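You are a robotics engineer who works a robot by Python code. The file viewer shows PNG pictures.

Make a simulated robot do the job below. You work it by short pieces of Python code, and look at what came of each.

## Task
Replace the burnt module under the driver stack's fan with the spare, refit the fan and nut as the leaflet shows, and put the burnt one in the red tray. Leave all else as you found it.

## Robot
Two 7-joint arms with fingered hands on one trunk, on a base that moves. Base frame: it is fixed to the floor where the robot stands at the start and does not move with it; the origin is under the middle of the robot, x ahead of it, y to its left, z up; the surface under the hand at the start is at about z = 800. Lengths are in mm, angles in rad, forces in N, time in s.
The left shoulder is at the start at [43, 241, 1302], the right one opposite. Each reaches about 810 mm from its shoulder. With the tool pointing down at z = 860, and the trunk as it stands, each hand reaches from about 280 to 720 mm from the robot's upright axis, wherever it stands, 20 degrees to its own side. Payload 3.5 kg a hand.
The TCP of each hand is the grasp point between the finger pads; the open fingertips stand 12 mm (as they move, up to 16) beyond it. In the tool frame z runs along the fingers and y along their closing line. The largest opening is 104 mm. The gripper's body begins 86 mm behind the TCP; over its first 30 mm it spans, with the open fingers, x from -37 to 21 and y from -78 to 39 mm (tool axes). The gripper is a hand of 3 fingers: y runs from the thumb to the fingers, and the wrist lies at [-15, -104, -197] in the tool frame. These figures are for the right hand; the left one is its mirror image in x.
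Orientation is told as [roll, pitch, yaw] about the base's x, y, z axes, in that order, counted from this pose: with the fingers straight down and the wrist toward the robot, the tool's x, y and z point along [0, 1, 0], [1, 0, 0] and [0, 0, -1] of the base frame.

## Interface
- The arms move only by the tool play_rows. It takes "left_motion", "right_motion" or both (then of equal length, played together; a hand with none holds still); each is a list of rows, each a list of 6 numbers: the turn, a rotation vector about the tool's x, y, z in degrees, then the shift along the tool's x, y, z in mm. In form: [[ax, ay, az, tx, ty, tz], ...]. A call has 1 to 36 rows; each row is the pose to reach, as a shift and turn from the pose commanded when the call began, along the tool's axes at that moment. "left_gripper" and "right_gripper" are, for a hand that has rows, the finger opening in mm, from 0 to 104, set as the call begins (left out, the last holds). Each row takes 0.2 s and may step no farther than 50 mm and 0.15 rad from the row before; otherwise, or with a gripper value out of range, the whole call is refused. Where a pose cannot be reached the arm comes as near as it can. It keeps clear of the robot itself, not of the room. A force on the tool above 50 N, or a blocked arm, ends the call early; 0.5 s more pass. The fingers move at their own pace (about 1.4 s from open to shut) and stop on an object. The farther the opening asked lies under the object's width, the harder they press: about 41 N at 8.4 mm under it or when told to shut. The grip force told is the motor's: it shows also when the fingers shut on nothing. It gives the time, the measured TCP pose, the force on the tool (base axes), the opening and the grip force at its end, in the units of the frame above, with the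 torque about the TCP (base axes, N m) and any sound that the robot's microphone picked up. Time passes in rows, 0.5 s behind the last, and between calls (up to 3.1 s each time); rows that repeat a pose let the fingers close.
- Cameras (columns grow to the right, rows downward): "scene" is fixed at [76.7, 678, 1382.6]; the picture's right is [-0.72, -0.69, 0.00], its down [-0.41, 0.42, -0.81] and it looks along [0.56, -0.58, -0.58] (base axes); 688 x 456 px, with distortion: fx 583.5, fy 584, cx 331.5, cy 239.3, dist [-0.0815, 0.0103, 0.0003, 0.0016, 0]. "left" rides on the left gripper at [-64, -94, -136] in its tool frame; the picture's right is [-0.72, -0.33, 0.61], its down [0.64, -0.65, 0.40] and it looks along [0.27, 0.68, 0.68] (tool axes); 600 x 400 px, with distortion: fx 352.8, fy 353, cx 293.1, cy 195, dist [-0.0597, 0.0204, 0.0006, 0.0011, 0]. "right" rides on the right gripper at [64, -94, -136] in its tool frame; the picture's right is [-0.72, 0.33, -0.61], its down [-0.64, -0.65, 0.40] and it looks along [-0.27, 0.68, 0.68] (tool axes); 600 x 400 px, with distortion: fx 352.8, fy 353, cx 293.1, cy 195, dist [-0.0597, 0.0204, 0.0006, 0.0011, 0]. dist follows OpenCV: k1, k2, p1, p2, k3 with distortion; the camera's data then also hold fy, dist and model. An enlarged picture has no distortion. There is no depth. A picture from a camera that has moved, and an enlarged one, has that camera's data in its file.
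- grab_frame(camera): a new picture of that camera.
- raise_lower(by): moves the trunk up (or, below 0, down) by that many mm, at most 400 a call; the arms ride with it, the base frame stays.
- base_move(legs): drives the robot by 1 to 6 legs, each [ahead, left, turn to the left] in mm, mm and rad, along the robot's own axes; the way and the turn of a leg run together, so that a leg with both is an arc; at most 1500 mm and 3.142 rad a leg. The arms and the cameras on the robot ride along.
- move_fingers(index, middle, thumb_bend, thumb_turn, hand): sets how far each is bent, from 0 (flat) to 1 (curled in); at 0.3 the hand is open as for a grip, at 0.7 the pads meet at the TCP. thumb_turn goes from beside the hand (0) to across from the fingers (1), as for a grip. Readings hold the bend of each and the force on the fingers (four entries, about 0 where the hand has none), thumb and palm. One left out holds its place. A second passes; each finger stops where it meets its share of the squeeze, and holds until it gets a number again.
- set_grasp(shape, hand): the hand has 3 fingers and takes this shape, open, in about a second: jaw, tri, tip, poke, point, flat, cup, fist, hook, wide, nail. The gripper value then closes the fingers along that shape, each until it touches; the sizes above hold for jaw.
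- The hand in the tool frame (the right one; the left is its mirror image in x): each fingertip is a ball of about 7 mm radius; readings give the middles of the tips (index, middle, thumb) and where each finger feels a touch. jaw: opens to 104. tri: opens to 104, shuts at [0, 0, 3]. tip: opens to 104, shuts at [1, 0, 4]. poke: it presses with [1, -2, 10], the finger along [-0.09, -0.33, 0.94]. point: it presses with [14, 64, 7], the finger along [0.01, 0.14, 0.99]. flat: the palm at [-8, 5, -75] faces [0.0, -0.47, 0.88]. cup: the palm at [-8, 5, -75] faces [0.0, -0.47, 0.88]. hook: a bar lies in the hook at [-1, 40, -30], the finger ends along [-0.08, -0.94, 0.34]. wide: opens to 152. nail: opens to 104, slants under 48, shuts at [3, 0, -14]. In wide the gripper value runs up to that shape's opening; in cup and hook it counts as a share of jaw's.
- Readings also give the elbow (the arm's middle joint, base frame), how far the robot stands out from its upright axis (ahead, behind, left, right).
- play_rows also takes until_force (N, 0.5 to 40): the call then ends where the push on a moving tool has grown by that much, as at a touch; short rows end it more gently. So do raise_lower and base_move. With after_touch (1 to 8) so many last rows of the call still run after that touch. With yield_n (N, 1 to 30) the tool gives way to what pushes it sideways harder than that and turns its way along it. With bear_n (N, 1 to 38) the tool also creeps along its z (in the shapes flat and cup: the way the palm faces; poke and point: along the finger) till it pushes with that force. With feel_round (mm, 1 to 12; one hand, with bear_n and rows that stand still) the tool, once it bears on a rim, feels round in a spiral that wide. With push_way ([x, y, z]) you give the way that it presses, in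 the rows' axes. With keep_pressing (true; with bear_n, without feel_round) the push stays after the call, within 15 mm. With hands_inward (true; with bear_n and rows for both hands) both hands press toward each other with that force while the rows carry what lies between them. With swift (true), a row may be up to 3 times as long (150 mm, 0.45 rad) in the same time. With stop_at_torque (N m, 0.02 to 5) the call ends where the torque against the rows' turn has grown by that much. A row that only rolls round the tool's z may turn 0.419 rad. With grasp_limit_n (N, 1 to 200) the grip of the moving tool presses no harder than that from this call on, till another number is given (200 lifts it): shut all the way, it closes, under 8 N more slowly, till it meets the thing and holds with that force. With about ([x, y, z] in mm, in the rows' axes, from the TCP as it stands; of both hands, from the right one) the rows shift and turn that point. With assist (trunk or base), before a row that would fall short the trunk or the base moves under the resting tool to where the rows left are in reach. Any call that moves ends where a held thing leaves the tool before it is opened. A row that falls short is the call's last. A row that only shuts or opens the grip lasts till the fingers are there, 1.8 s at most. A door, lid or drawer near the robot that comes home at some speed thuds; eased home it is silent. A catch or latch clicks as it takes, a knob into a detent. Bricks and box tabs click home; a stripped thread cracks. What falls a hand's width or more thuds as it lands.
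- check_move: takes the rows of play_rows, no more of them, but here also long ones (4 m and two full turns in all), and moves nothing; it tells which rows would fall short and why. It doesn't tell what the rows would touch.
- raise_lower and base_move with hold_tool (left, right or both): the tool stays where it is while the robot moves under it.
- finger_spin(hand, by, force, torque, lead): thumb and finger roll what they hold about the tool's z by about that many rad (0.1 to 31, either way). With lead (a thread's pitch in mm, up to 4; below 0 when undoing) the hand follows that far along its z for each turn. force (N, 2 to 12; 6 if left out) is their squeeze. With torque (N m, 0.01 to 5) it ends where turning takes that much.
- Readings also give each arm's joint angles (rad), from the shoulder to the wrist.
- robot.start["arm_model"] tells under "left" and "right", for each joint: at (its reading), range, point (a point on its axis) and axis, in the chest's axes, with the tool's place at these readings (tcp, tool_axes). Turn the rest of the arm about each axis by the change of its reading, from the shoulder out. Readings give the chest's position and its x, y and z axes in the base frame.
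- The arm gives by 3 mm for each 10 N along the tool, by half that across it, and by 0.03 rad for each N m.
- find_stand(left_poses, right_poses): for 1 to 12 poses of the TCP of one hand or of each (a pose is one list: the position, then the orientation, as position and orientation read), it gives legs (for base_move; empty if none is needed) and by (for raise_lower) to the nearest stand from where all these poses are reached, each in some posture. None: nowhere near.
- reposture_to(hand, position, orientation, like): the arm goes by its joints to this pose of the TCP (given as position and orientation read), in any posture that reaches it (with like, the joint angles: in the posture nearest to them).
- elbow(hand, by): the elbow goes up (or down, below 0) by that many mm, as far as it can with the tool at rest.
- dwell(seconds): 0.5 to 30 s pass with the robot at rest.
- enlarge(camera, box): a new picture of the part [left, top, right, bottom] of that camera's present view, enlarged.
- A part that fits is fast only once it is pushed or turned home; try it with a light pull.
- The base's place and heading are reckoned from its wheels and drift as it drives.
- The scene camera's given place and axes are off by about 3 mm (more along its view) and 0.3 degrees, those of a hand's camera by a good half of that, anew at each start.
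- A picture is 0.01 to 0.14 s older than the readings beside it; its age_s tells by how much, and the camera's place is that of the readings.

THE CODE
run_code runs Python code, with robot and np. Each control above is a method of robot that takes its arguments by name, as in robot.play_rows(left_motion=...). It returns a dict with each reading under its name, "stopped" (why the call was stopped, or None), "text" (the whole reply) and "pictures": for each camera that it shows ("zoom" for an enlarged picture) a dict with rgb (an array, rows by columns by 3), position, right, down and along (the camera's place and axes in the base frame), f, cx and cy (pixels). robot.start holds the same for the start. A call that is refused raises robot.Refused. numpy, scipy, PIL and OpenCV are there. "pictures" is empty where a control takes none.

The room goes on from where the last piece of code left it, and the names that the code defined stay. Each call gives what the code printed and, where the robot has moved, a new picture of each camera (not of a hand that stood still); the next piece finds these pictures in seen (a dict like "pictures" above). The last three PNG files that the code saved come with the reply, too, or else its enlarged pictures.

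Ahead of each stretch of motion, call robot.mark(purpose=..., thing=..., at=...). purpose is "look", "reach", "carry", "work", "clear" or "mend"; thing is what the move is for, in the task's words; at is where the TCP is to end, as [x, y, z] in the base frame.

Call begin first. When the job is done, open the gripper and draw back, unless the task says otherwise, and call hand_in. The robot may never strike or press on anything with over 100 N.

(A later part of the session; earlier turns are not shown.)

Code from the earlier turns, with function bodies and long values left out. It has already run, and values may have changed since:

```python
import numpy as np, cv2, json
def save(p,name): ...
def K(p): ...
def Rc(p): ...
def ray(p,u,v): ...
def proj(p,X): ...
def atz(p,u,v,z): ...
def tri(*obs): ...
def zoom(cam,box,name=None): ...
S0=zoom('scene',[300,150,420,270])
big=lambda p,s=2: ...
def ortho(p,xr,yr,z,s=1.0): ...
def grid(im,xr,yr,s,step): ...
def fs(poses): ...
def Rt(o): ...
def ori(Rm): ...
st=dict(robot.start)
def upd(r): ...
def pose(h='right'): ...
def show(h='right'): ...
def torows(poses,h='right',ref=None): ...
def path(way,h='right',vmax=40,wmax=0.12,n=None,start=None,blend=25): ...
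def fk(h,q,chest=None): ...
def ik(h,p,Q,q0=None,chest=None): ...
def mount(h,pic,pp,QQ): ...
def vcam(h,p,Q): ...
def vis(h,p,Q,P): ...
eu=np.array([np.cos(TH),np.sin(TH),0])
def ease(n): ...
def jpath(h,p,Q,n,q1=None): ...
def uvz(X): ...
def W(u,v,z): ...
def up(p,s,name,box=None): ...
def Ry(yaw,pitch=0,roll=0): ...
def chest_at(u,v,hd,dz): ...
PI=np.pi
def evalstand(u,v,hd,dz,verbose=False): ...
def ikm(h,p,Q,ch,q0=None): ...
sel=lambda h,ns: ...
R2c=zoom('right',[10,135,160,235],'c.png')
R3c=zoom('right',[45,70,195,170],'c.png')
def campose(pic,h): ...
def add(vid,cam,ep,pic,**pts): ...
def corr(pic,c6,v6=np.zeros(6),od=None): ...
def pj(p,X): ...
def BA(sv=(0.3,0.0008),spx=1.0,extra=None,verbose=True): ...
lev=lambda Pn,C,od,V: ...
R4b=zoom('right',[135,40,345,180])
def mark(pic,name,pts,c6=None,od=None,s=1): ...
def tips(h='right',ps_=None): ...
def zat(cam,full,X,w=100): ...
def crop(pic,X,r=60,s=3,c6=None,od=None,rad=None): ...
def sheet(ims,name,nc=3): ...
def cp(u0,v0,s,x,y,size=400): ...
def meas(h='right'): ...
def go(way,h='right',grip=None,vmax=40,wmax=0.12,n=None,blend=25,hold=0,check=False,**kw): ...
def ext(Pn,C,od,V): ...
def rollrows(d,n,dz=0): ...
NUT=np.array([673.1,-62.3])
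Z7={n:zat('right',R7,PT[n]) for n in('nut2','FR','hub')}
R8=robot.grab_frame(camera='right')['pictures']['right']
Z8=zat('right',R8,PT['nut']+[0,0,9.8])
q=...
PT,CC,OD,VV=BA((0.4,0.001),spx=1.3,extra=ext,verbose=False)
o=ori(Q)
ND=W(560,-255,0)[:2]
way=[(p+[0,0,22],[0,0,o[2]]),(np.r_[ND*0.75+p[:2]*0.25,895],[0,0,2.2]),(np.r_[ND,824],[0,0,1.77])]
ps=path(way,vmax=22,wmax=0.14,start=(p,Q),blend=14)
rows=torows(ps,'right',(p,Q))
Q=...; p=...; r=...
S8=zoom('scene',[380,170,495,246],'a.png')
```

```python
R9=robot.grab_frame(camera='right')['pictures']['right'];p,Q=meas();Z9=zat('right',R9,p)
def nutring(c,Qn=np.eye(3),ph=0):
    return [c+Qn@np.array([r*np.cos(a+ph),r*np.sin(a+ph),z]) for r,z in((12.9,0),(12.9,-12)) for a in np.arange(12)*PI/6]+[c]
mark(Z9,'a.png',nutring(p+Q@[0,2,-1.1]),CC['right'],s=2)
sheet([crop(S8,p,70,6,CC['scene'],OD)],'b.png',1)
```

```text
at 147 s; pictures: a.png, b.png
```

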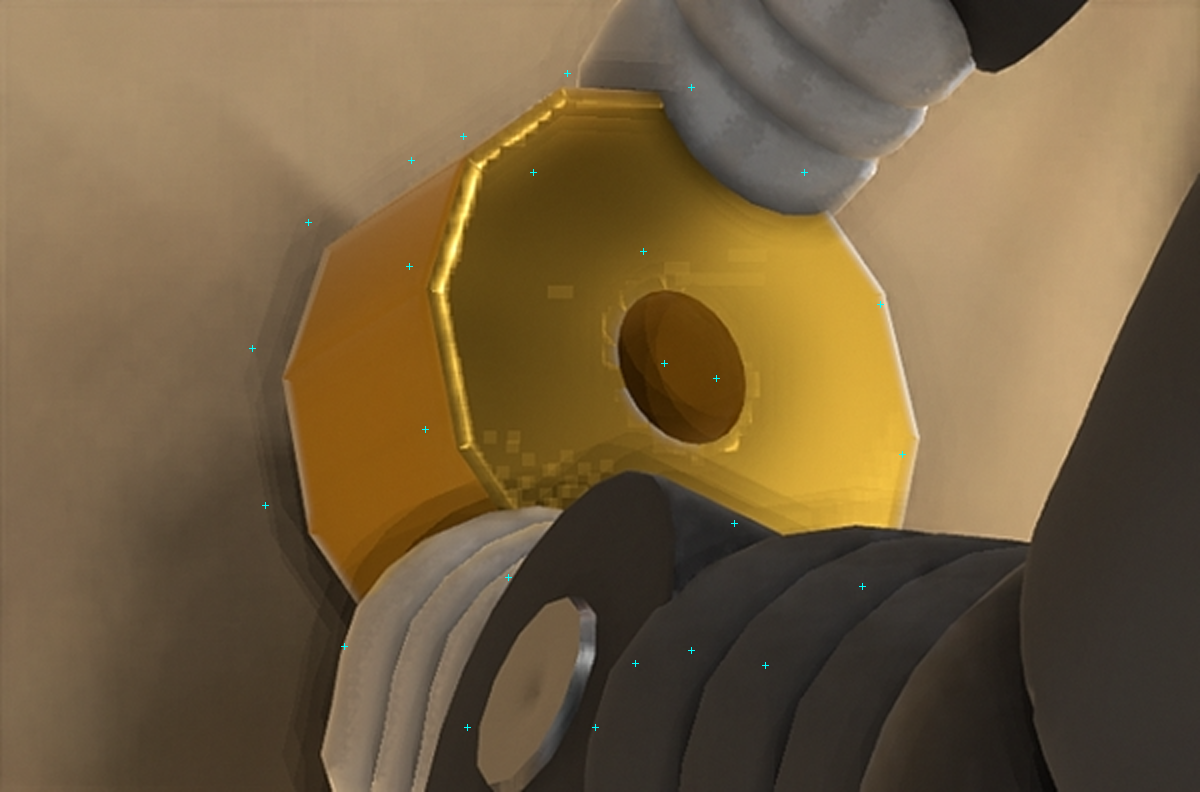

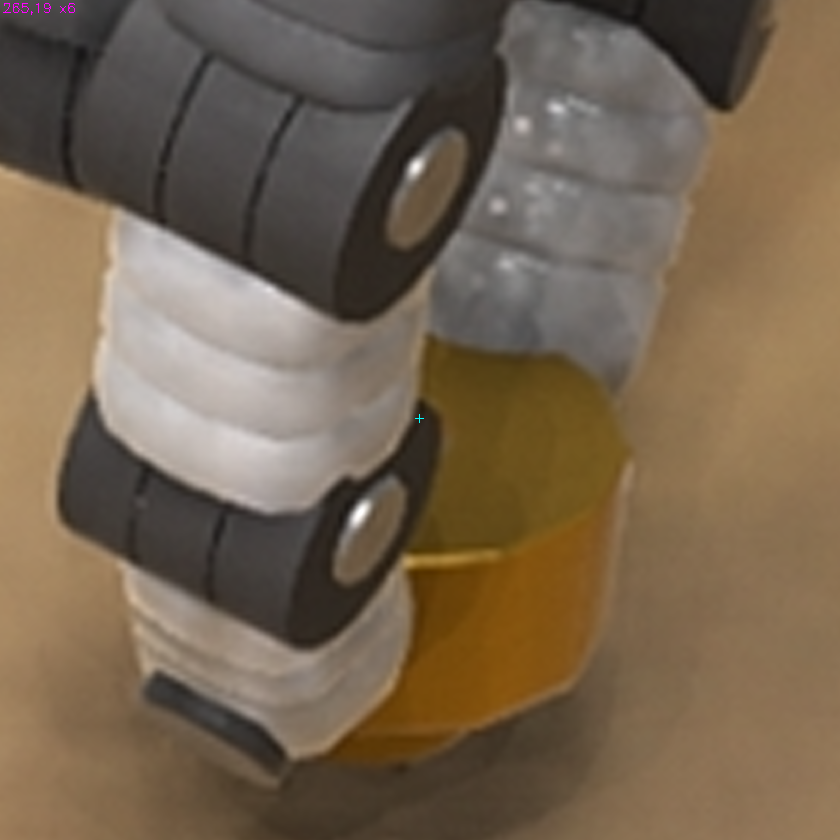

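```python
r=upd(robot.play_rows(right_motion=[[0,0,0,0,0,z] for z in (2.5,5,7,8.5,9.5,10.5,11.5,12.5,13.5)],until_force=2,grasp_limit_n=10)); show()
S9=zoom('scene',[380,170,495,246]);p,Q=meas();print(p)
sheet([crop(S9,p,70,6,CC['scene'],OD)],'b.png',1)
```

```text
t 148.1 stopped stopped in row 5 (right hand): the force on the tool changed by as much as was asked; the commanded pose now lies on the row's line, as far along as the tool got
  right position [599.1, -140.5, 816.8]
  right orientation [-0.001, 0.001, 1.768]
  right force [0.8, 1.2, 1.2]
  right moment [-0.03, 0.02, -0.02]
  right grip_width 19.1
  right grasp_force 10.5
  right finger forces [11.2, 0.0, 0.0, 0.0, 10.9, 0.0]
  right fingertips [[0.0, 15.7, 4.4], [-8.3, -1.6, -59.1], [1.5, -18.3, 2.9]]
  right joint angles [1.29, 1.1, -1.705, 1.897, 1.84, -0.766, -1.114]
  right elbow [482.8, -443.7, 1134.1]
[ 598.97 -140.53  817.53]
at 148 s; pictures: scene, right, b.png
```

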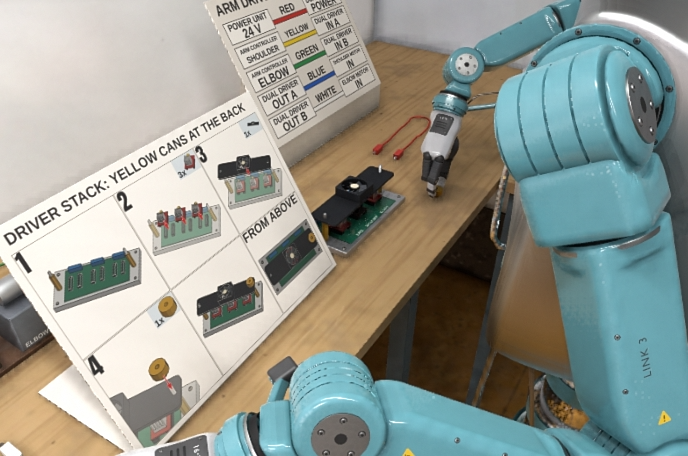

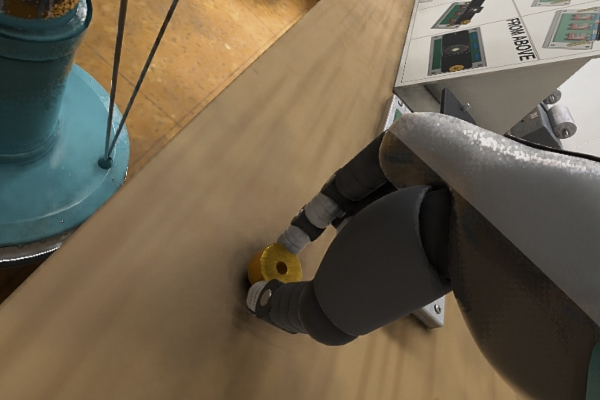

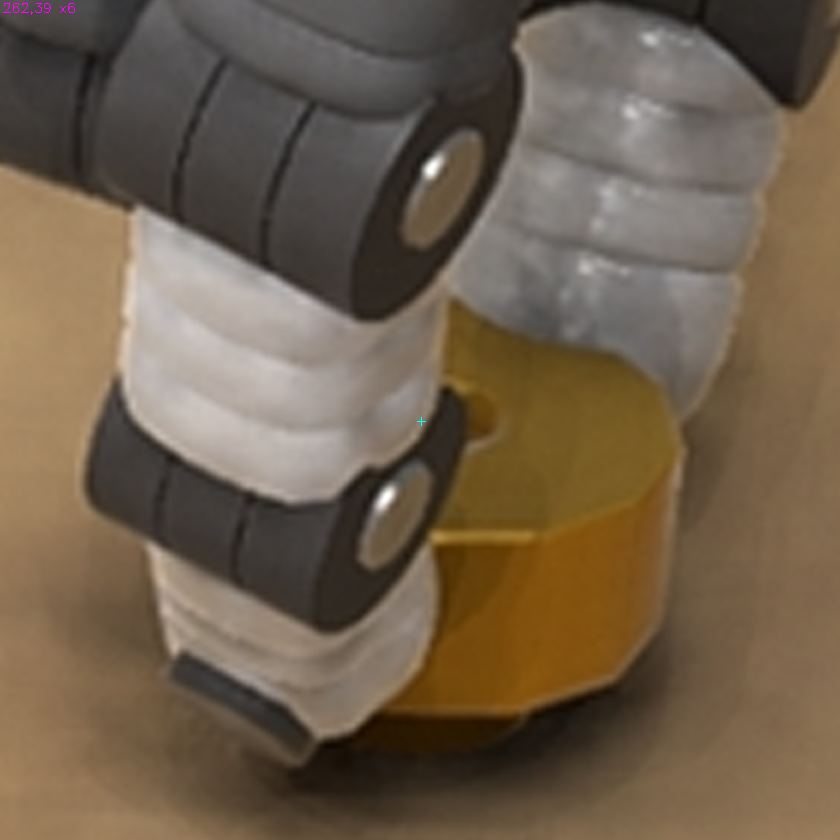

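```python
def cv(vid,cam,ep,pic): return corr(pic,CC[cam],VV.get(vid,np.zeros(6))*(cam!='scene'),OD if ep==0 else None)
# housing top corners (rounded corners' apex) 
c2,c3,c4,cS=cv('R2','right',1,R2c),cv('R3','right',1,R3c),cv('R4','right',1,R4b),cv('S','scene',0,S0)
for nm,obs in (('FR',[(c2,157,263),(c3,103,228),(c4,244,350)]),('BR',[(c2,435,310),(c3,461,334)]),('FL',[(c2,213,55),(c4,249,180)]),('BL',[(c2,466,118),(c4,413,246)])):
    X,e=tri(*obs);print(nm,uvz(X),e)
print('axis',np.arctan2(*(PT['pinL']-PT['nut'])[[1,0]])-PI/2, 'screws',np.arctan2(*(PT['FL']+PT['BL']-PT['FR']-PT['BR'])[[1,0]])-PI/2)
p,Q=meas()
robot.mark(purpose='clear',thing='nut',at=[p[0],p[1],850])
way=[(p+[0,0,45],None),([635,-30,915],[0,0,1.76])]
ps=[(p,Q)]*2+path(way,vmax=30,start=(p,Q),blend=30)
r=upd(robot.play_rows(right_motion=torows(ps,'right',(p,Q)),right_gripper=70,grasp_limit_n=25)); show()
```

```text
FR [ 624.99 -124.11  871.72] [0.15 0.33 0.21]
BR [ 673.43 -122.92  870.04] [0.07 0.07]
FL [624.65 -77.87 872.88] [0.13 0.13]
BL [672.53 -77.05 872.62] [0.17 0.17]
axis 0.1907099310633018 screws 0.18996697920618622
t 151.8 stopped None
  right position [635.0, -31.5, 914.8]
  right orientation [0.003, 0.001, 1.764]
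  right force [0.6, -0.7, 0.6]
  right moment [-0.02, -0.01, 0.02]
  right grip_width 72.2
  right grasp_force 0.2
  right finger forces [0.0, 0.1, 0.0, 0.0, 0.0, 0.0]
  right fingertips [[0.2, 42.7, 4.5], [-8.9, -3.0, -48.0], [-0.6, -43.9, 3.3]]
  right joint angles [1.508, 0.824, -1.62, 1.88, 1.798, -0.904, -0.714]
  right elbow [547.5, -380.0, 1155.8]
at 152 s; pictures: scene, right
```

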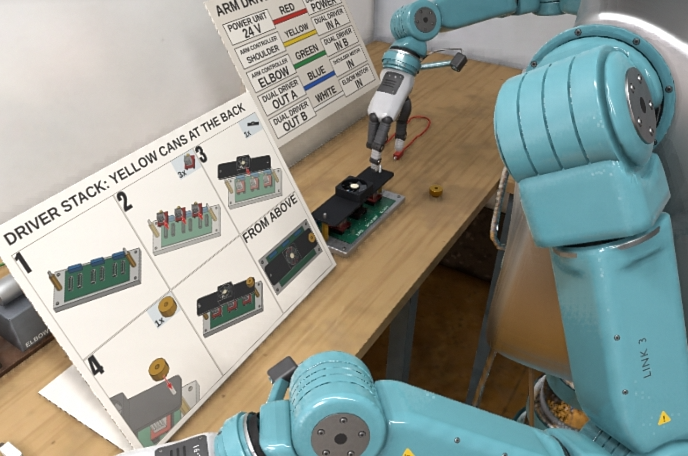

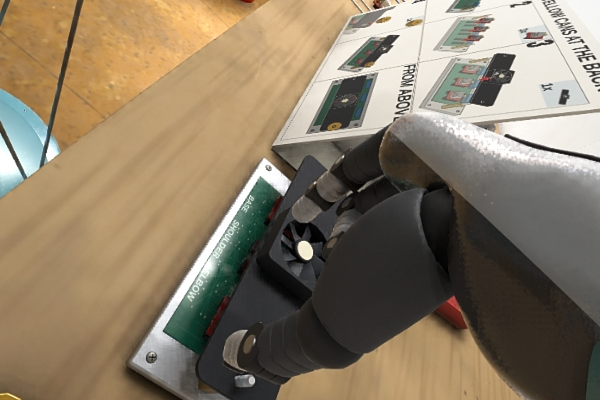

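```python
R10=robot.grab_frame(camera='right')['pictures']['right']
Z10={n:zat('right',R10,PT[n]) for n in('pinR','FR','FL','hub')}; S10=zoom('scene',[340,140,455,216])
sheet([crop(Z10[n],PT[n],100,2,CC['right']) for n in Z10]+[crop(S10,PT['pinR'],50,4,CC['scene'],OD),crop(S10,np.r_[ND,817],50,4,CC['scene'],OD)],'a.png')
FAN=PT['hub'][:2].copy();YAWS=0.190
robot.mark(purpose='reach',thing='fan',at=[FAN[0],FAN[1],869.5])
r=upd(robot.set_grasp(shape='jaw',hand='right'))
r=go([(np.r_[FAN,905],[0,0,YAWS+PI/2]),(np.r_[FAN,870],None)],grip=72,vmax=14,blend=18); show(); print(meas()[0],ori(meas()[1]).round(3).tolist())
S11=zoom('scene',[300,135,415,211],'b.png')
```

```text
t 155.3 stopped None
  right position [657.1, 28.8, 869.8]
  right orientation [0.003, 0.0, 1.764]
  right force [0.4, -0.4, -0.2]
  right moment [-0.06, 0.0, -0.01]
  right grip_width 70.4
  right grasp_force 0.1
  right finger forces [0.1, 0.0, 0.1, 0.0, 0.0, 0.0]
  right fingertips [[6.3, 43.3, 3.6], [-10.1, 43.4, 4.1], [-0.8, -43.8, 2.9]]
  right joint angles [1.438, 0.588, -1.646, 1.637, 1.761, -0.843, -0.737]
  right elbow [573.3, -315.1, 1128.3]
[657.1   29.56 869.4 ] [0.002, -0.0, 1.762]
at 155 s; pictures: scene, right, a.png, b.png
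```

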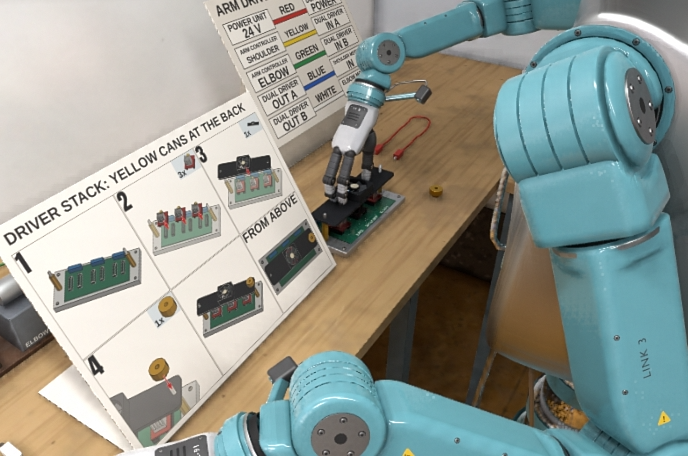

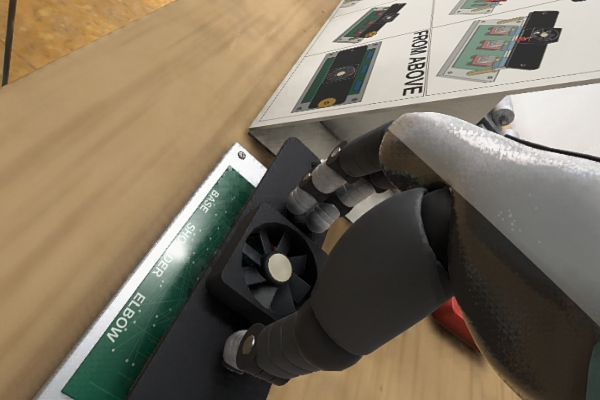

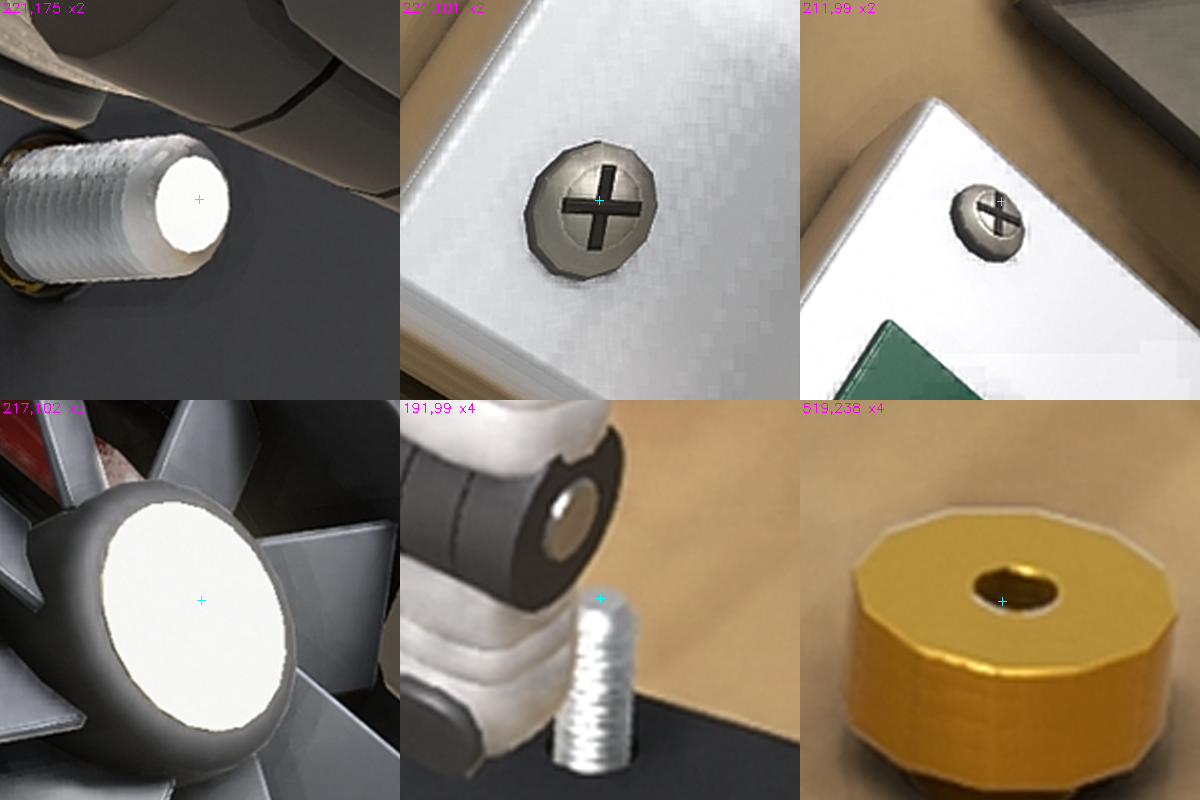

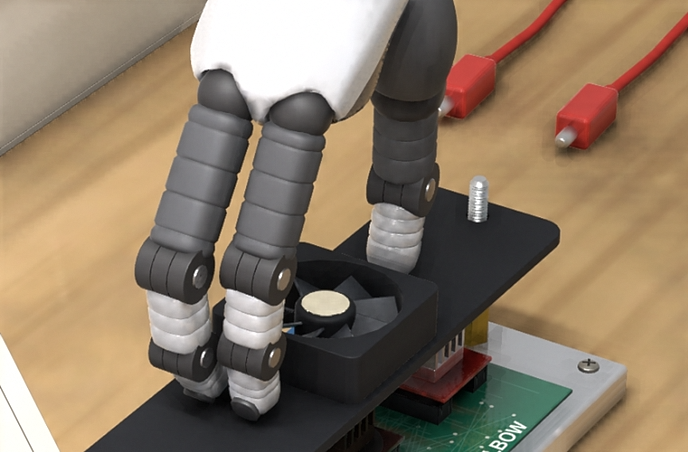

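```python
add('R10','right',1,Z10['pinR'],pinR=cp(221,175,2,192,204)); add('R10','right',1,Z10['FR'],FR=cp(221,101,2,602,207)); add('R10','right',1,Z10['FL'],FL=cp(211,99,2,999,214)); add('R10','right',1,Z10['hub'],hub=cp(217,102,2,194,616))
add('S','scene',0,S11,pinR=(479,179))
r=upd(robot.play_rows(right_motion=[[0]*6],right_gripper=0,grasp_limit_n=16)); show()
robot.mark(purpose='carry',thing='fan',at=[FAN[0],FAN[1],895])
if 35<st['right_grip_width']<55:
    r=upd(robot.play_rows(right_motion=[[0,0,0,0,0,-z] for z in (1.5,4,8,12,16,20,24,26)],until_force=8)); show()
S12=zoom('scene',[295,135,415,255],'a.png')
```

```text
t 156.8 stopped None
  right position [657.3, 28.3, 870.0]
  right orientation [0.003, 0.001, 1.764]
  right force [0.8, -0.7, -0.3]
  right moment [-0.02, 0.01, 0.03]
  right grip_width 45.3
  right grasp_force 16.0
  right finger forces [5.7, 3.2, 0.1, 0.0, 8.9, 0.0]
  right fingertips [[5.9, 27.7, 3.3], [-10.8, 29.1, 3.6], [0.5, -32.0, 2.3]]
  right joint angles [1.438, 0.59, -1.646, 1.639, 1.761, -0.843, -0.737]
  right elbow [573.3, -315.1, 1128.3]
t 158.7 stopped None
  right position [656.7, 28.9, 896.7]
  right orientation [0.003, 0.0, 1.764]
  right force [-0.5, 0.2, -1.2]
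  right moment [0.0, -0.02, 0.01]
  right grip_width 42.4
  right grasp_force 16.1
  right finger forces [10.5, 5.2, 0.0, 0.0, 15.5, 0.0]
  right fingertips [[5.9, 27.7, 3.3], [-11.4, 28.2, 3.9], [0.5, -32.0, 2.3]]
  right joint angles [1.482, 0.607, -1.62, 1.681, 1.772, -0.883, -0.695]
  right elbow [573.4, -323.2, 1139.4]
at 159 s; pictures: scene, right, a.png
```

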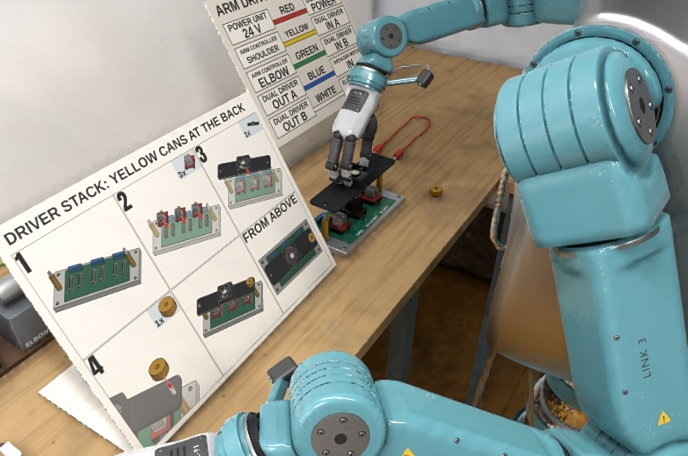

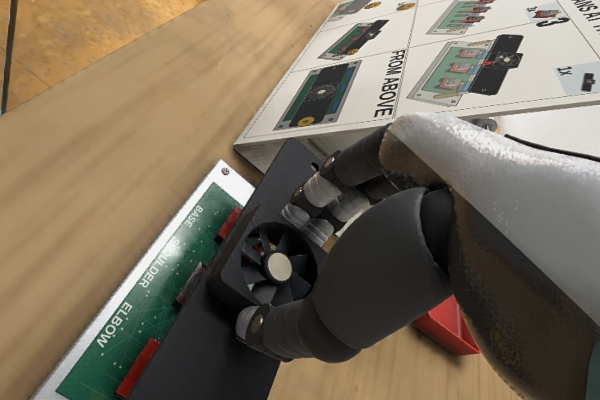

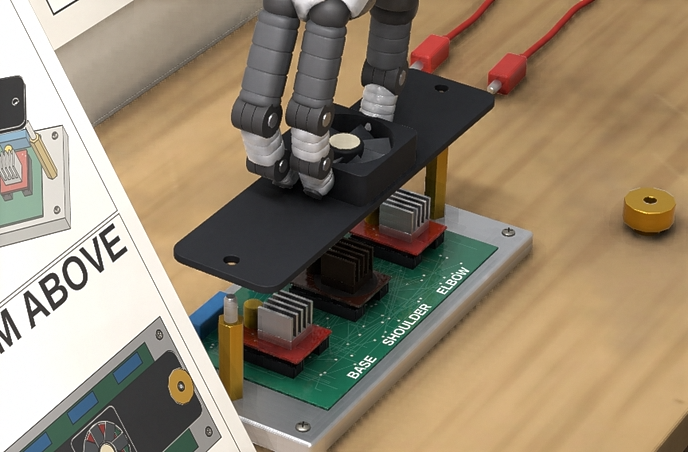

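```python
FD=W(542,-101,0)[:2]
robot.mark(purpose='carry',thing='fan',at=[FD[0],FD[1],816])
r=go([(np.r_[W(552,-101,0)[:2],897],[0,0,YAWS+PI/2]),(np.r_[FD,823],None)],vmax=22,blend=28); show()
if r['stopped'] is None and st['right_grip_width']>35:
    r=upd(robot.play_rows(right_motion=[[0,0,0,0,0,z] for z in (2,4,5.5,6.5,7.5,8.5,9.5,10.5,11.5)],until_force=2.5)); show()
S13=zoom('scene',[300,165,430,265],'a.png'); S13m=zoom('scene',[300,175,410,247],'b.png')
```

```text
t 161.1 stopped None
  right position [550.2, 6.5, 823.1]
  right orientation [-0.003, 0.002, 1.761]
  right force [-0.6, 0.0, -1.1]
  right moment [0.02, 0.0, 0.04]
  right grip_width 42.4
  right grasp_force 16.0
  right finger forces [10.3, 5.1, 0.0, 0.0, 15.5, 0.0]
  right fingertips [[5.9, 27.7, 3.3], [-11.4, 28.2, 3.9], [0.5, -32.0, 2.3]]
  right joint angles [1.344, 0.724, -1.801, 2.014, 1.335, -0.661, -0.36]
  right elbow [549.5, -353.7, 1110.5]
t 162.7 stopped stopped in row 5 (right hand): the force on the tool changed by as much as was asked; the commanded pose now lies on the row's line, as far along as the tool got
  right position [551.3, 7.7, 817.8]
  right orientation [-0.003, 0.001, 1.761]
  right force [-0.1, 0.1, 1.1]
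  right moment [-0.01, 0.0, 0.03]
  right grip_width 42.2
  right grasp_force 15.7
  right finger forces [10.5, 5.4, 0.0, 0.1, 16.1, 0.0]
  right fingertips [[5.9, 27.7, 3.3], [-11.4, 28.2, 3.9], [0.5, -32.0, 2.3]]
  right joint angles [1.335, 0.717, -1.803, 1.998, 1.335, -0.654, -0.37]
  right elbow [546.8, -354.6, 1108.8]
at 163 s; pictures: scene, right, a.png, b.png
```

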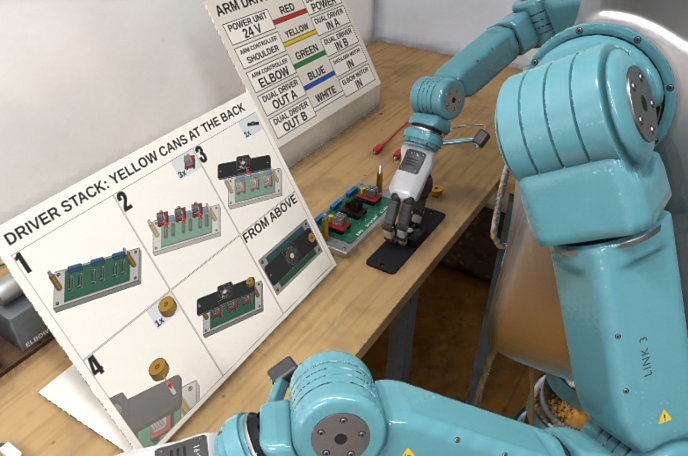

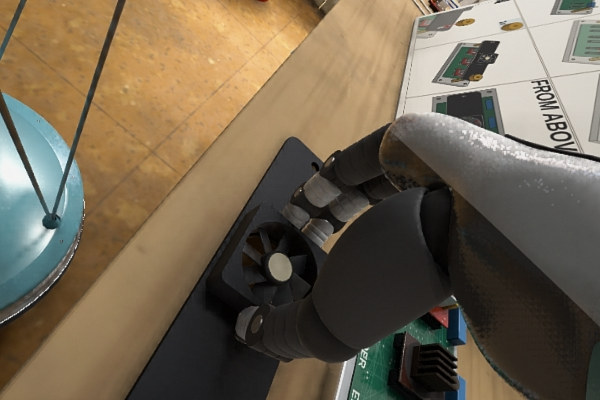

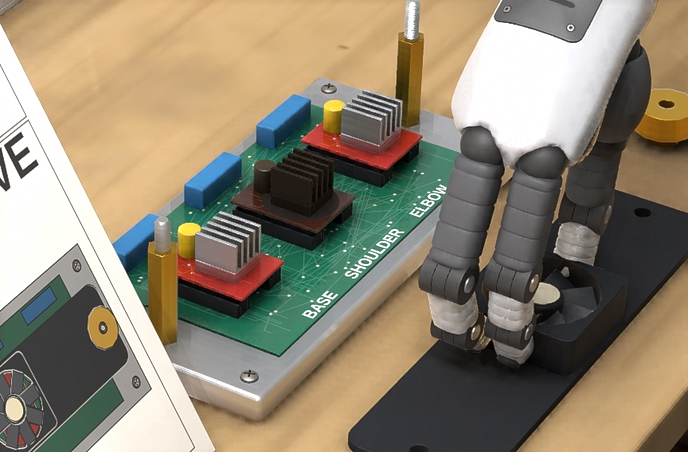

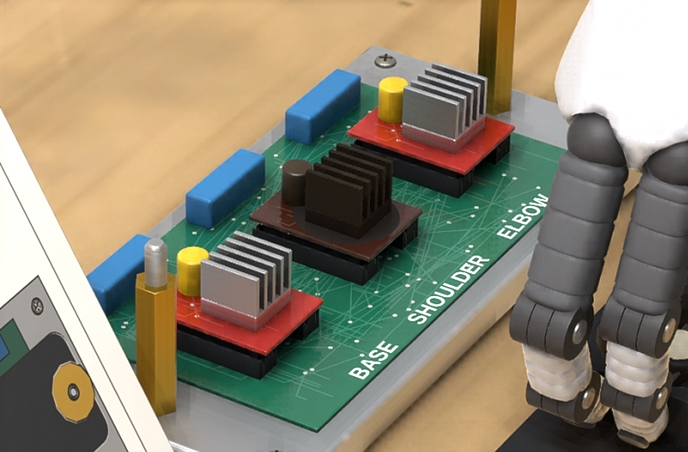

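```python
R11=robot.grab_frame(camera='right')['pictures']['right']; Z11=zoom('right',[370,320,490,400]); up(Z11,2,'a.png')
up(S13m,4,'b.png',[240,120,440,300]); up(S13m,4,'c.png',[335,45,535,215])
fanheld=meas();print(fanheld[0],ori(fanheld[1]).round(4).tolist())
```

```text
[551.43   7.5  818.02] [-0.0024, 0.0004, 1.7612]
at 163 s; pictures: a.png, b.png, c.png
```

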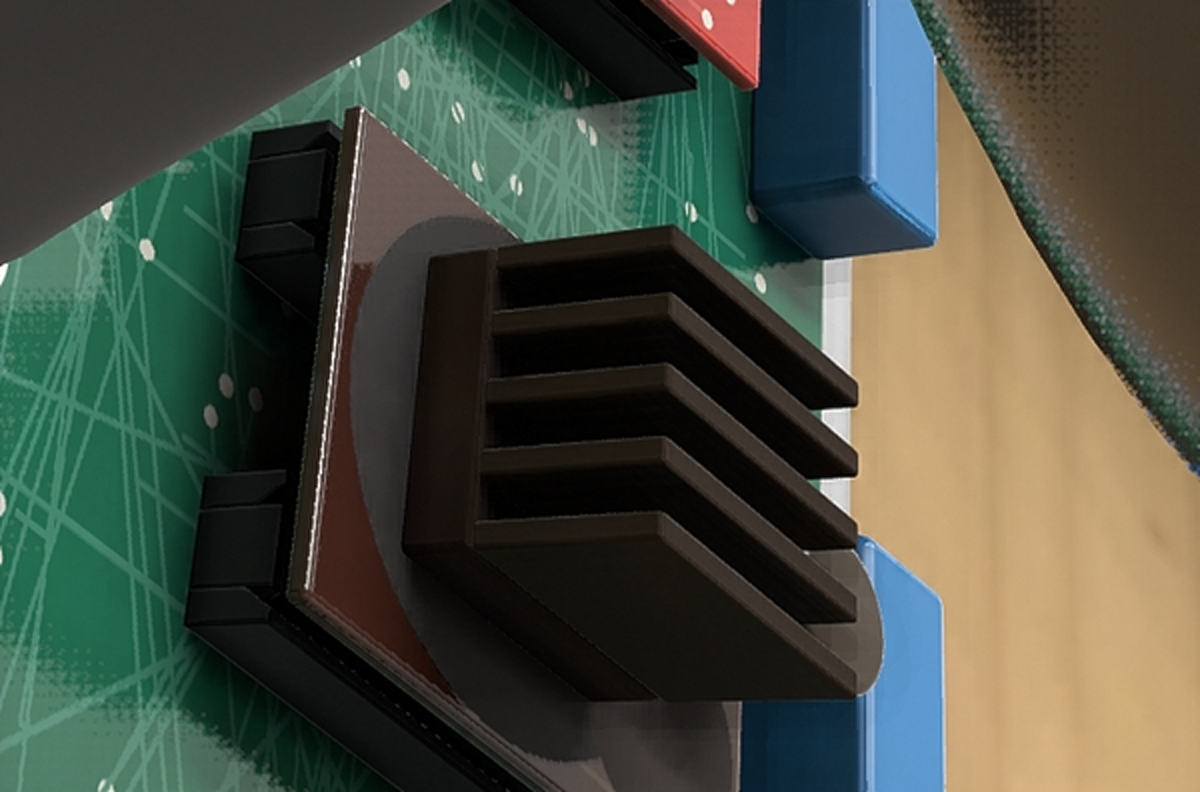

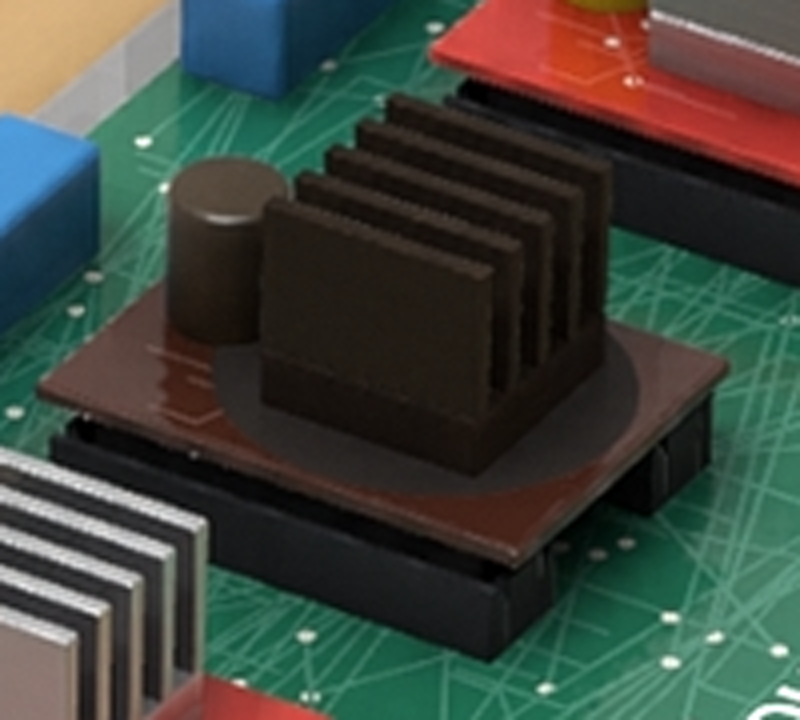

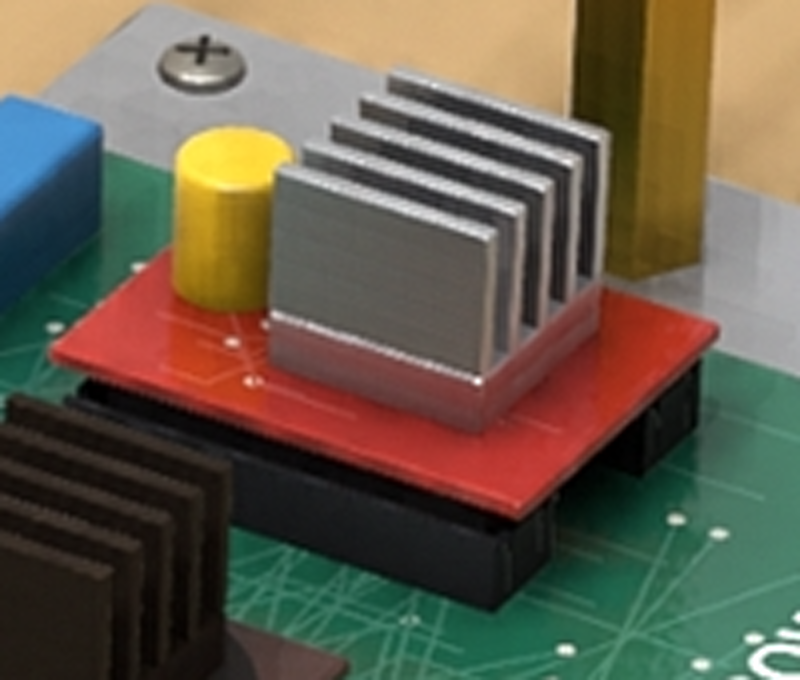

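```python
def rs(s,x,y,o=(0,0)): return (o[0]+(x+0.5)/s-0.5,o[1]+(y+0.5)/s-0.5)
add('R11','right',1,Z11,hFL=rs(2,672,226),hFR=rs(2,659,529),hBL=rs(2,858,383),hBR=rs(2,856,696),pFL=rs(2,360,108),pFR=rs(2,305,592))
o=(240,120)
add('S','scene',0,S13m,hFL=rs(4,487,274,o),hFR=rs(4,612,161,o),hBL=rs(4,266,203,o),hBR=rs(4,397,93,o),pFL=rs(4,515,555,o),pFR=rs(4,729,362,o),BR=rs(4,203,50,(335,45)),pinL=(154,241))
PT,CC,OD,VV=BA((0.4,0.001),spx=1.3,extra=ext)
TH2=np.arctan2(*(PT['pinL']-PT['pinR'])[[1,0]])-PI/2;print(TH2)
```

```text
cost 105.0 n 112 rms px 0.73
BL [677.16 129.16 814.65] [689.34  -5.88 814.65] sd [0.53 0.63 0.64]
BR [713.27 -58.94 814.66] [ 687.94 -197.4   814.66] sd [0.29 0.28 0.64]
FL [598.83 114.61 814.65] [609.68  -4.81 814.65] sd [0.48 0.53 0.64]
FR [634.8  -73.68 814.64] [ 608.1  -196.5   814.64] sd [0.28 0.26 0.64]
hBL [659.49  36.92 840.89] [653.96 -92.87 840.89] sd [0.57 0.48 0.7 ]
hBR [662.87  19.59 840.81] [ 653.88 -110.53  840.81] sd [0.57 0.47 0.71]
hFL [641.94  33.37 840.87] [636.05 -92.92 840.87] sd [0.54 0.47 0.7 ]
hFR [645.25  16.46 840.88] [ 635.99 -110.15  840.88] sd [0.54 0.46 0.7 ]
holeL [638.83 118.33 856.93] [649.63  -8.99 856.93] sd [0.47 0.53 0.68]
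hub [656.07  28.28 870.51] [ 648.91 -100.68  870.51] sd [0.33 0.33 0.61]
nut [673.26 -62.34 873.94] [ 648.03 -192.91  873.94] sd [0.25 0.23 0.6 ]
nut1 [673.26 -62.34 874.74] [ 648.04 -192.91  874.74] sd [0.27 0.25 0.66]
nut2 [673.28 -62.27 876.89] [ 648.07 -192.85  876.89] sd [0.26 0.23 0.59]
pFL [634.41  38.22 823.47] [629.62 -86.69 823.47] sd [0.53 0.48 0.72]
pFR [639.85   9.4  823.63] [ 629.32 -116.02  823.63] sd [0.53 0.46 0.73]
pinL [638.62 118.07 864.71] [649.37  -9.21 864.71] sd [0.47 0.48 0.64]
pinR [673.39 -62.21 869.38] [ 648.19 -192.8   869.38] sd [0.27 0.26 0.64]
right [-0.77 -1.05  0.74] [-3.4  -2.23  2.  ] sd [0.48 0.47 0.54]
left [ 0.41  0.74 -0.52] [-0.53  1.23  0.12] sd [1.23 1.23 1.33]
scene [ 0.57 -0.1   3.37] [-0.8  -0.53 -2.6 ] sd [2.32 2.09 2.44]
odo [5.43 0.82] -0.0056
L0 [ 0.02  0.04 -0.03] [-0.06  0.14  0.01]
R0 [ 0.01 -0.01  0.51] [-0.72  0.3   0.72]
R1 [-0.18 -0.27 -0.12] [ 0.8  -0.55 -0.22]
R10 [ 0.26 -0.44 -0.56] [ 0.74  0.13 -0.3 ]
R11 [-0.17 -0.04  0.12] [ 0.13 -0.28  0.1 ]
R2 [ 0.19 -0.15 -0.03] [0.17 0.42 0.55]
R3 [0.12 0.45 0.17] [-0.65  0.09 -0.31]
R4 [-0.15  0.25  0.53] [-0.7  -0.   -0.52]
R5 [-0.11 -0.06  0.01] [ 0.06 -0.11  0.02]
R6 [-0.04  0.24 -0.15] [-0.3  -0.12  0.12]
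R7 [ 0.02  0.03 -0.44] [ 0.02 -0.09  0.08]
S [0. 0. 0.] [0. 0. 0.]
0.19055558741227419
at 163 s; pictures: none, as the robot has not moved
```

```python
HS=np.mean([PT[n] for n in('hFL','hFR','hBL','hBR')],0);print(HS)
p,Q=meas()
robot.mark(purpose='clear',thing='fan',at=[HS[0],HS[1],890])
ps=[(p,Q)]*2+path([(p+[0,0,66],None),(np.r_[HS[:2]-12*eu[:2],890],[0,0,YAWS+PI/2])],vmax=28,start=(p,Q),blend=35)
r=upd(robot.play_rows(right_motion=torows(ps,'right',(p,Q)),right_gripper=68))
robot.mark(purpose='reach',thing='burnt module',at=[HS[0],HS[1],838])
r=upd(robot.set_grasp(shape='tip',hand='right'))
r=go([(np.r_[HS[:2],872],[0,0,YAWS+PI/2]),(np.r_[HS[:2],858],None)],grip=36,vmax=8,blend=8); show(); print(meas()[0],ori(meas()[1]).round(3).tolist())
S14=zoom('scene',[300,165,410,238],'a.png');R12=robot.grab_frame(camera='right')['pictures']['right'];Z12=zat('right',R12,HS,140);mark(Z12,'b.png',[PT[n] for n in('hFL','hFR','hBL','hBR','pFL','pFR')]+tips(),CC['right'],s=2)
```

```text
[652.39  26.59 840.86]
t 168.5 stopped None
  right position [653.5, 26.6, 858.2]
  right orientation [-0.003, -0.001, 1.76]
  right force [-0.4, 0.6, -0.1]
  right moment [0.0, 0.0, 0.01]
  right grip_width 32.7
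  right grasp_force 0.0
  right finger forces [0.0, 0.0, 0.0, 0.0, 0.0, 0.0]
  right fingertips [[0.2, 23.8, 3.7], [-8.7, -3.4, -48.0], [-0.2, -25.0, 3.0]]
  right joint angles [1.403, 0.597, -1.646, 1.642, 1.731, -0.822, -0.744]
  right elbow [572.5, -320.8, 1124.2]
[653.66  27.41 858.  ] [-0.005, -0.001, 1.761]
at 168 s; pictures: scene, right, a.png, b.png
```

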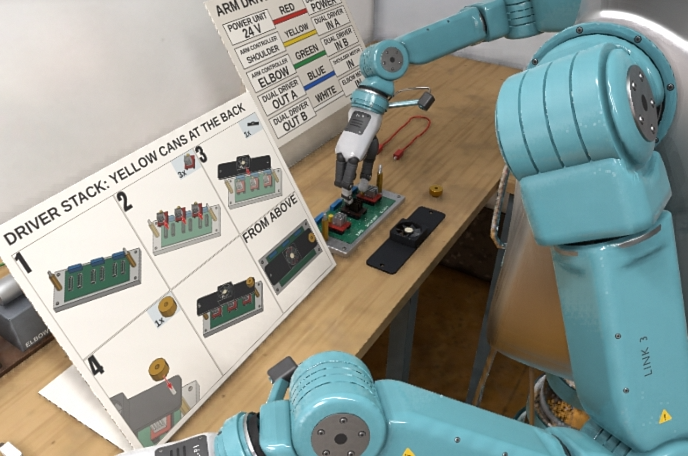

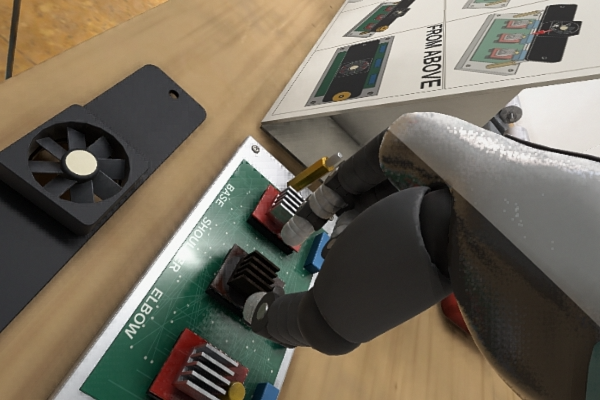

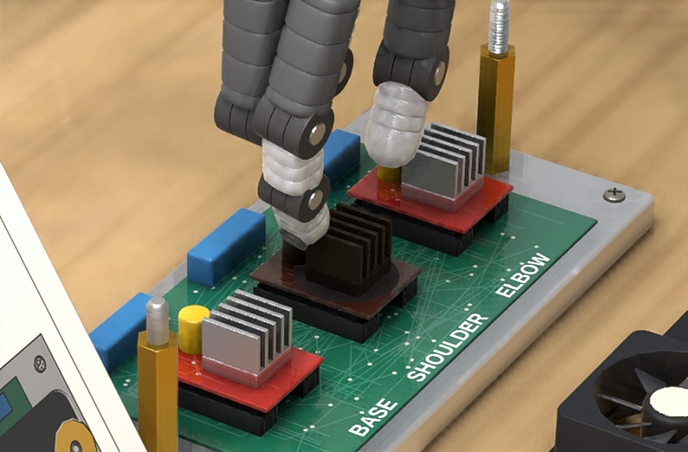

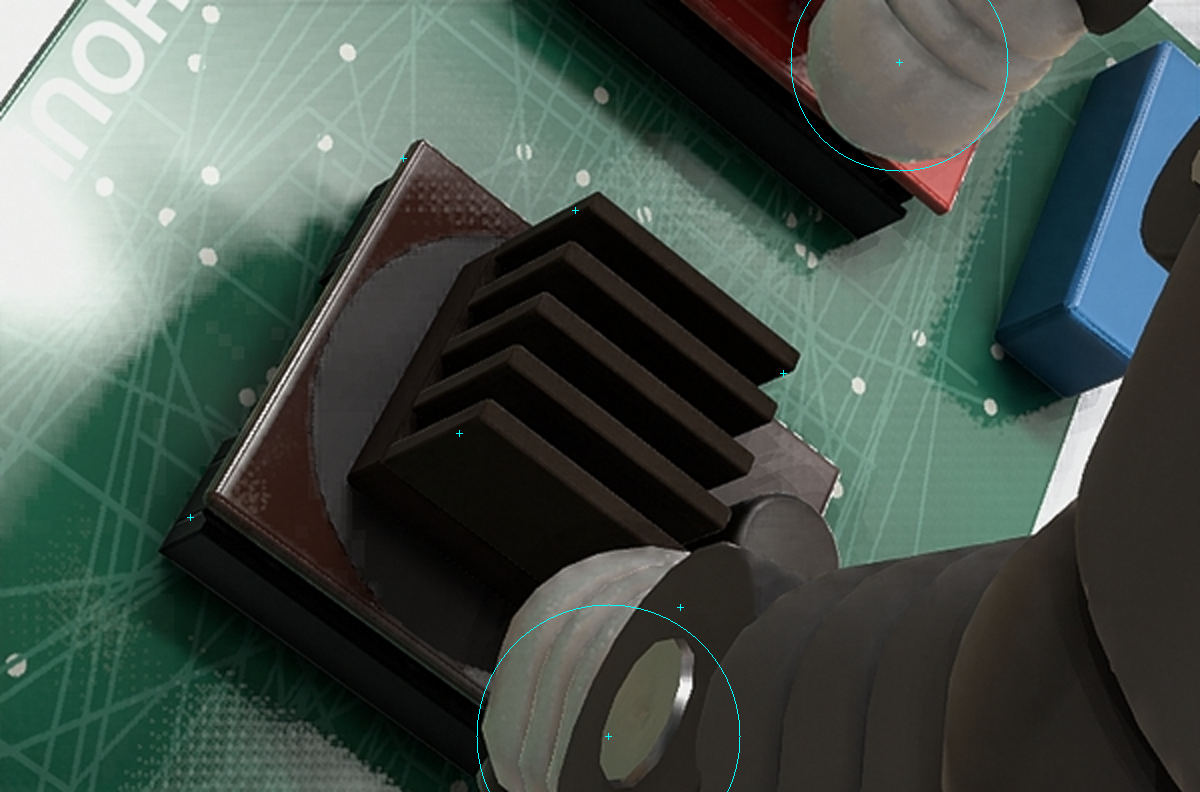

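```python
add('R12','right',1,Z12,hFL=rs(2,597,192),hFR=rs(2,484,414),hBL=rs(2,800,355),pFL=rs(2,421,142),pFR=rs(2,215,493),pBL=rs(2,838,468))
add('S','scene',0,S13m,pBL=rs(4,39,383,(240,120)))
Z12f=zoom('right',[20,50,230,190]); R12pose=meas()
r=upd(robot.play_rows(right_motion=[[0,0,0,0,0,z] for z in (3,8,13,17,19.5,20)])); show()
robot.mark(purpose='work',thing='burnt module',at=[653,26.6,860])
r=upd(robot.play_rows(right_motion=[[0]*6],right_gripper=0,grasp_limit_n=35)); show()
S15=zoom('scene',[300,165,410,238],'a.png')
```

```text
t 170.0 stopped None
  right position [652.5, 26.2, 837.2]
  right orientation [-0.003, -0.001, 1.76]
  right force [-0.2, 0.3, 0.9]
  right moment [0.01, 0.0, -0.01]
  right grip_width 34.5
  right grasp_force 0.1
  right finger forces [0.1, 0.0, 0.0, 0.1, 0.0, 0.1]
  right fingertips [[-0.3, 25.2, 4.6], [-9.6, -3.9, -46.6], [-0.3, -25.3, 3.0]]
  right joint angles [1.361, 0.581, -1.649, 1.602, 1.719, -0.799, -0.777]
  right elbow [564.0, -315.2, 1110.2]
t 171.7 stopped None
  right position [652.6, 25.9, 836.9]
  right orientation [-0.003, -0.001, 1.76]
  right force [0.9, -0.4, -0.4]
  right moment [0.0, 0.01, 0.03]
  right grip_width 10.4
  right grasp_force 34.8
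  right finger forces [31.7, 0.0, 0.1, 0.0, 32.6, 0.0]
  right fingertips [[-0.3, 12.8, 4.1], [-8.7, -2.9, -51.9], [0.2, -13.0, 3.1]]
  right joint angles [1.36, 0.581, -1.649, 1.602, 1.721, -0.799, -0.778]
  right elbow [564.0, -315.2, 1110.2]
at 172 s; pictures: scene, right, a.png
```

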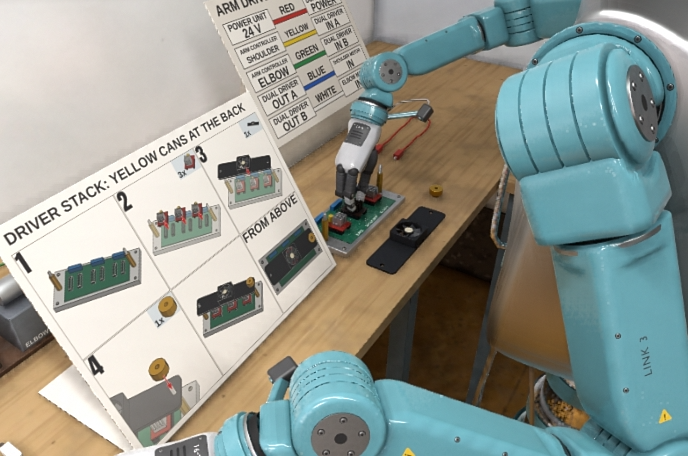

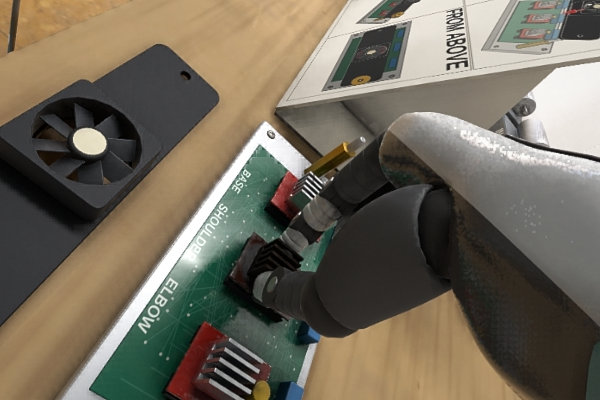

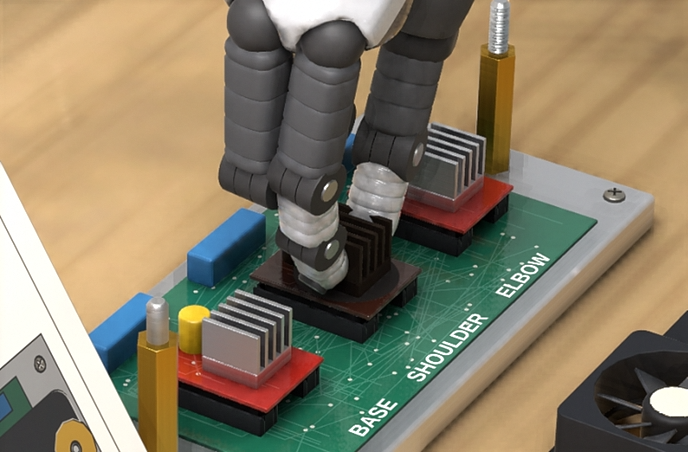

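```python
R13=robot.grab_frame(camera='right')['pictures']['right'];Z13=zat('right',R13,HS,140);R13pose=meas()
r=upd(robot.play_rows(right_motion=[[0,0,0,0,0,-z] for z in (1.5,3,5,7,9,12,16,20,24,27)],until_force=28)); show(); print(r['text'][-200:])
S16=zoom('scene',[300,165,410,238],'a.png')
```

```text
t 174.1 stopped None
  right position [651.9, 25.6, 865.7]
  right orientation [0.003, 0.002, 1.761]
  right force [0.0, 0.4, 0.2]
  right moment [-0.01, 0.0, 0.0]
  right grip_width 10.5
  right grasp_force 35.1
  right finger forces [32.9, 0.0, 0.1, 0.0, 32.9, 0.0]
  right fingertips [[-0.3, 12.8, 4.1], [-9.3, -1.7, -59.1], [0.2, -12.2, 1.6]]
  right joint angles [1.426, 0.599, -1.651, 1.651, 1.747, -0.833, -0.731]
  right elbow [570.9, -319.9, 1130.1]
 [198.3, 16.7, 0.145]
stands out: [524.0, 240.0, 643.0, 452.0]
chest position: [243.7, 24.7, 1204.8]
chest axes: [[0.9814, 0.1431, -0.128], [-0.1443, 0.9895, 0.0], [0.1267, 0.0185, 0.9918]]
heard: pop
at 174 s; pictures: scene, right, a.png
```

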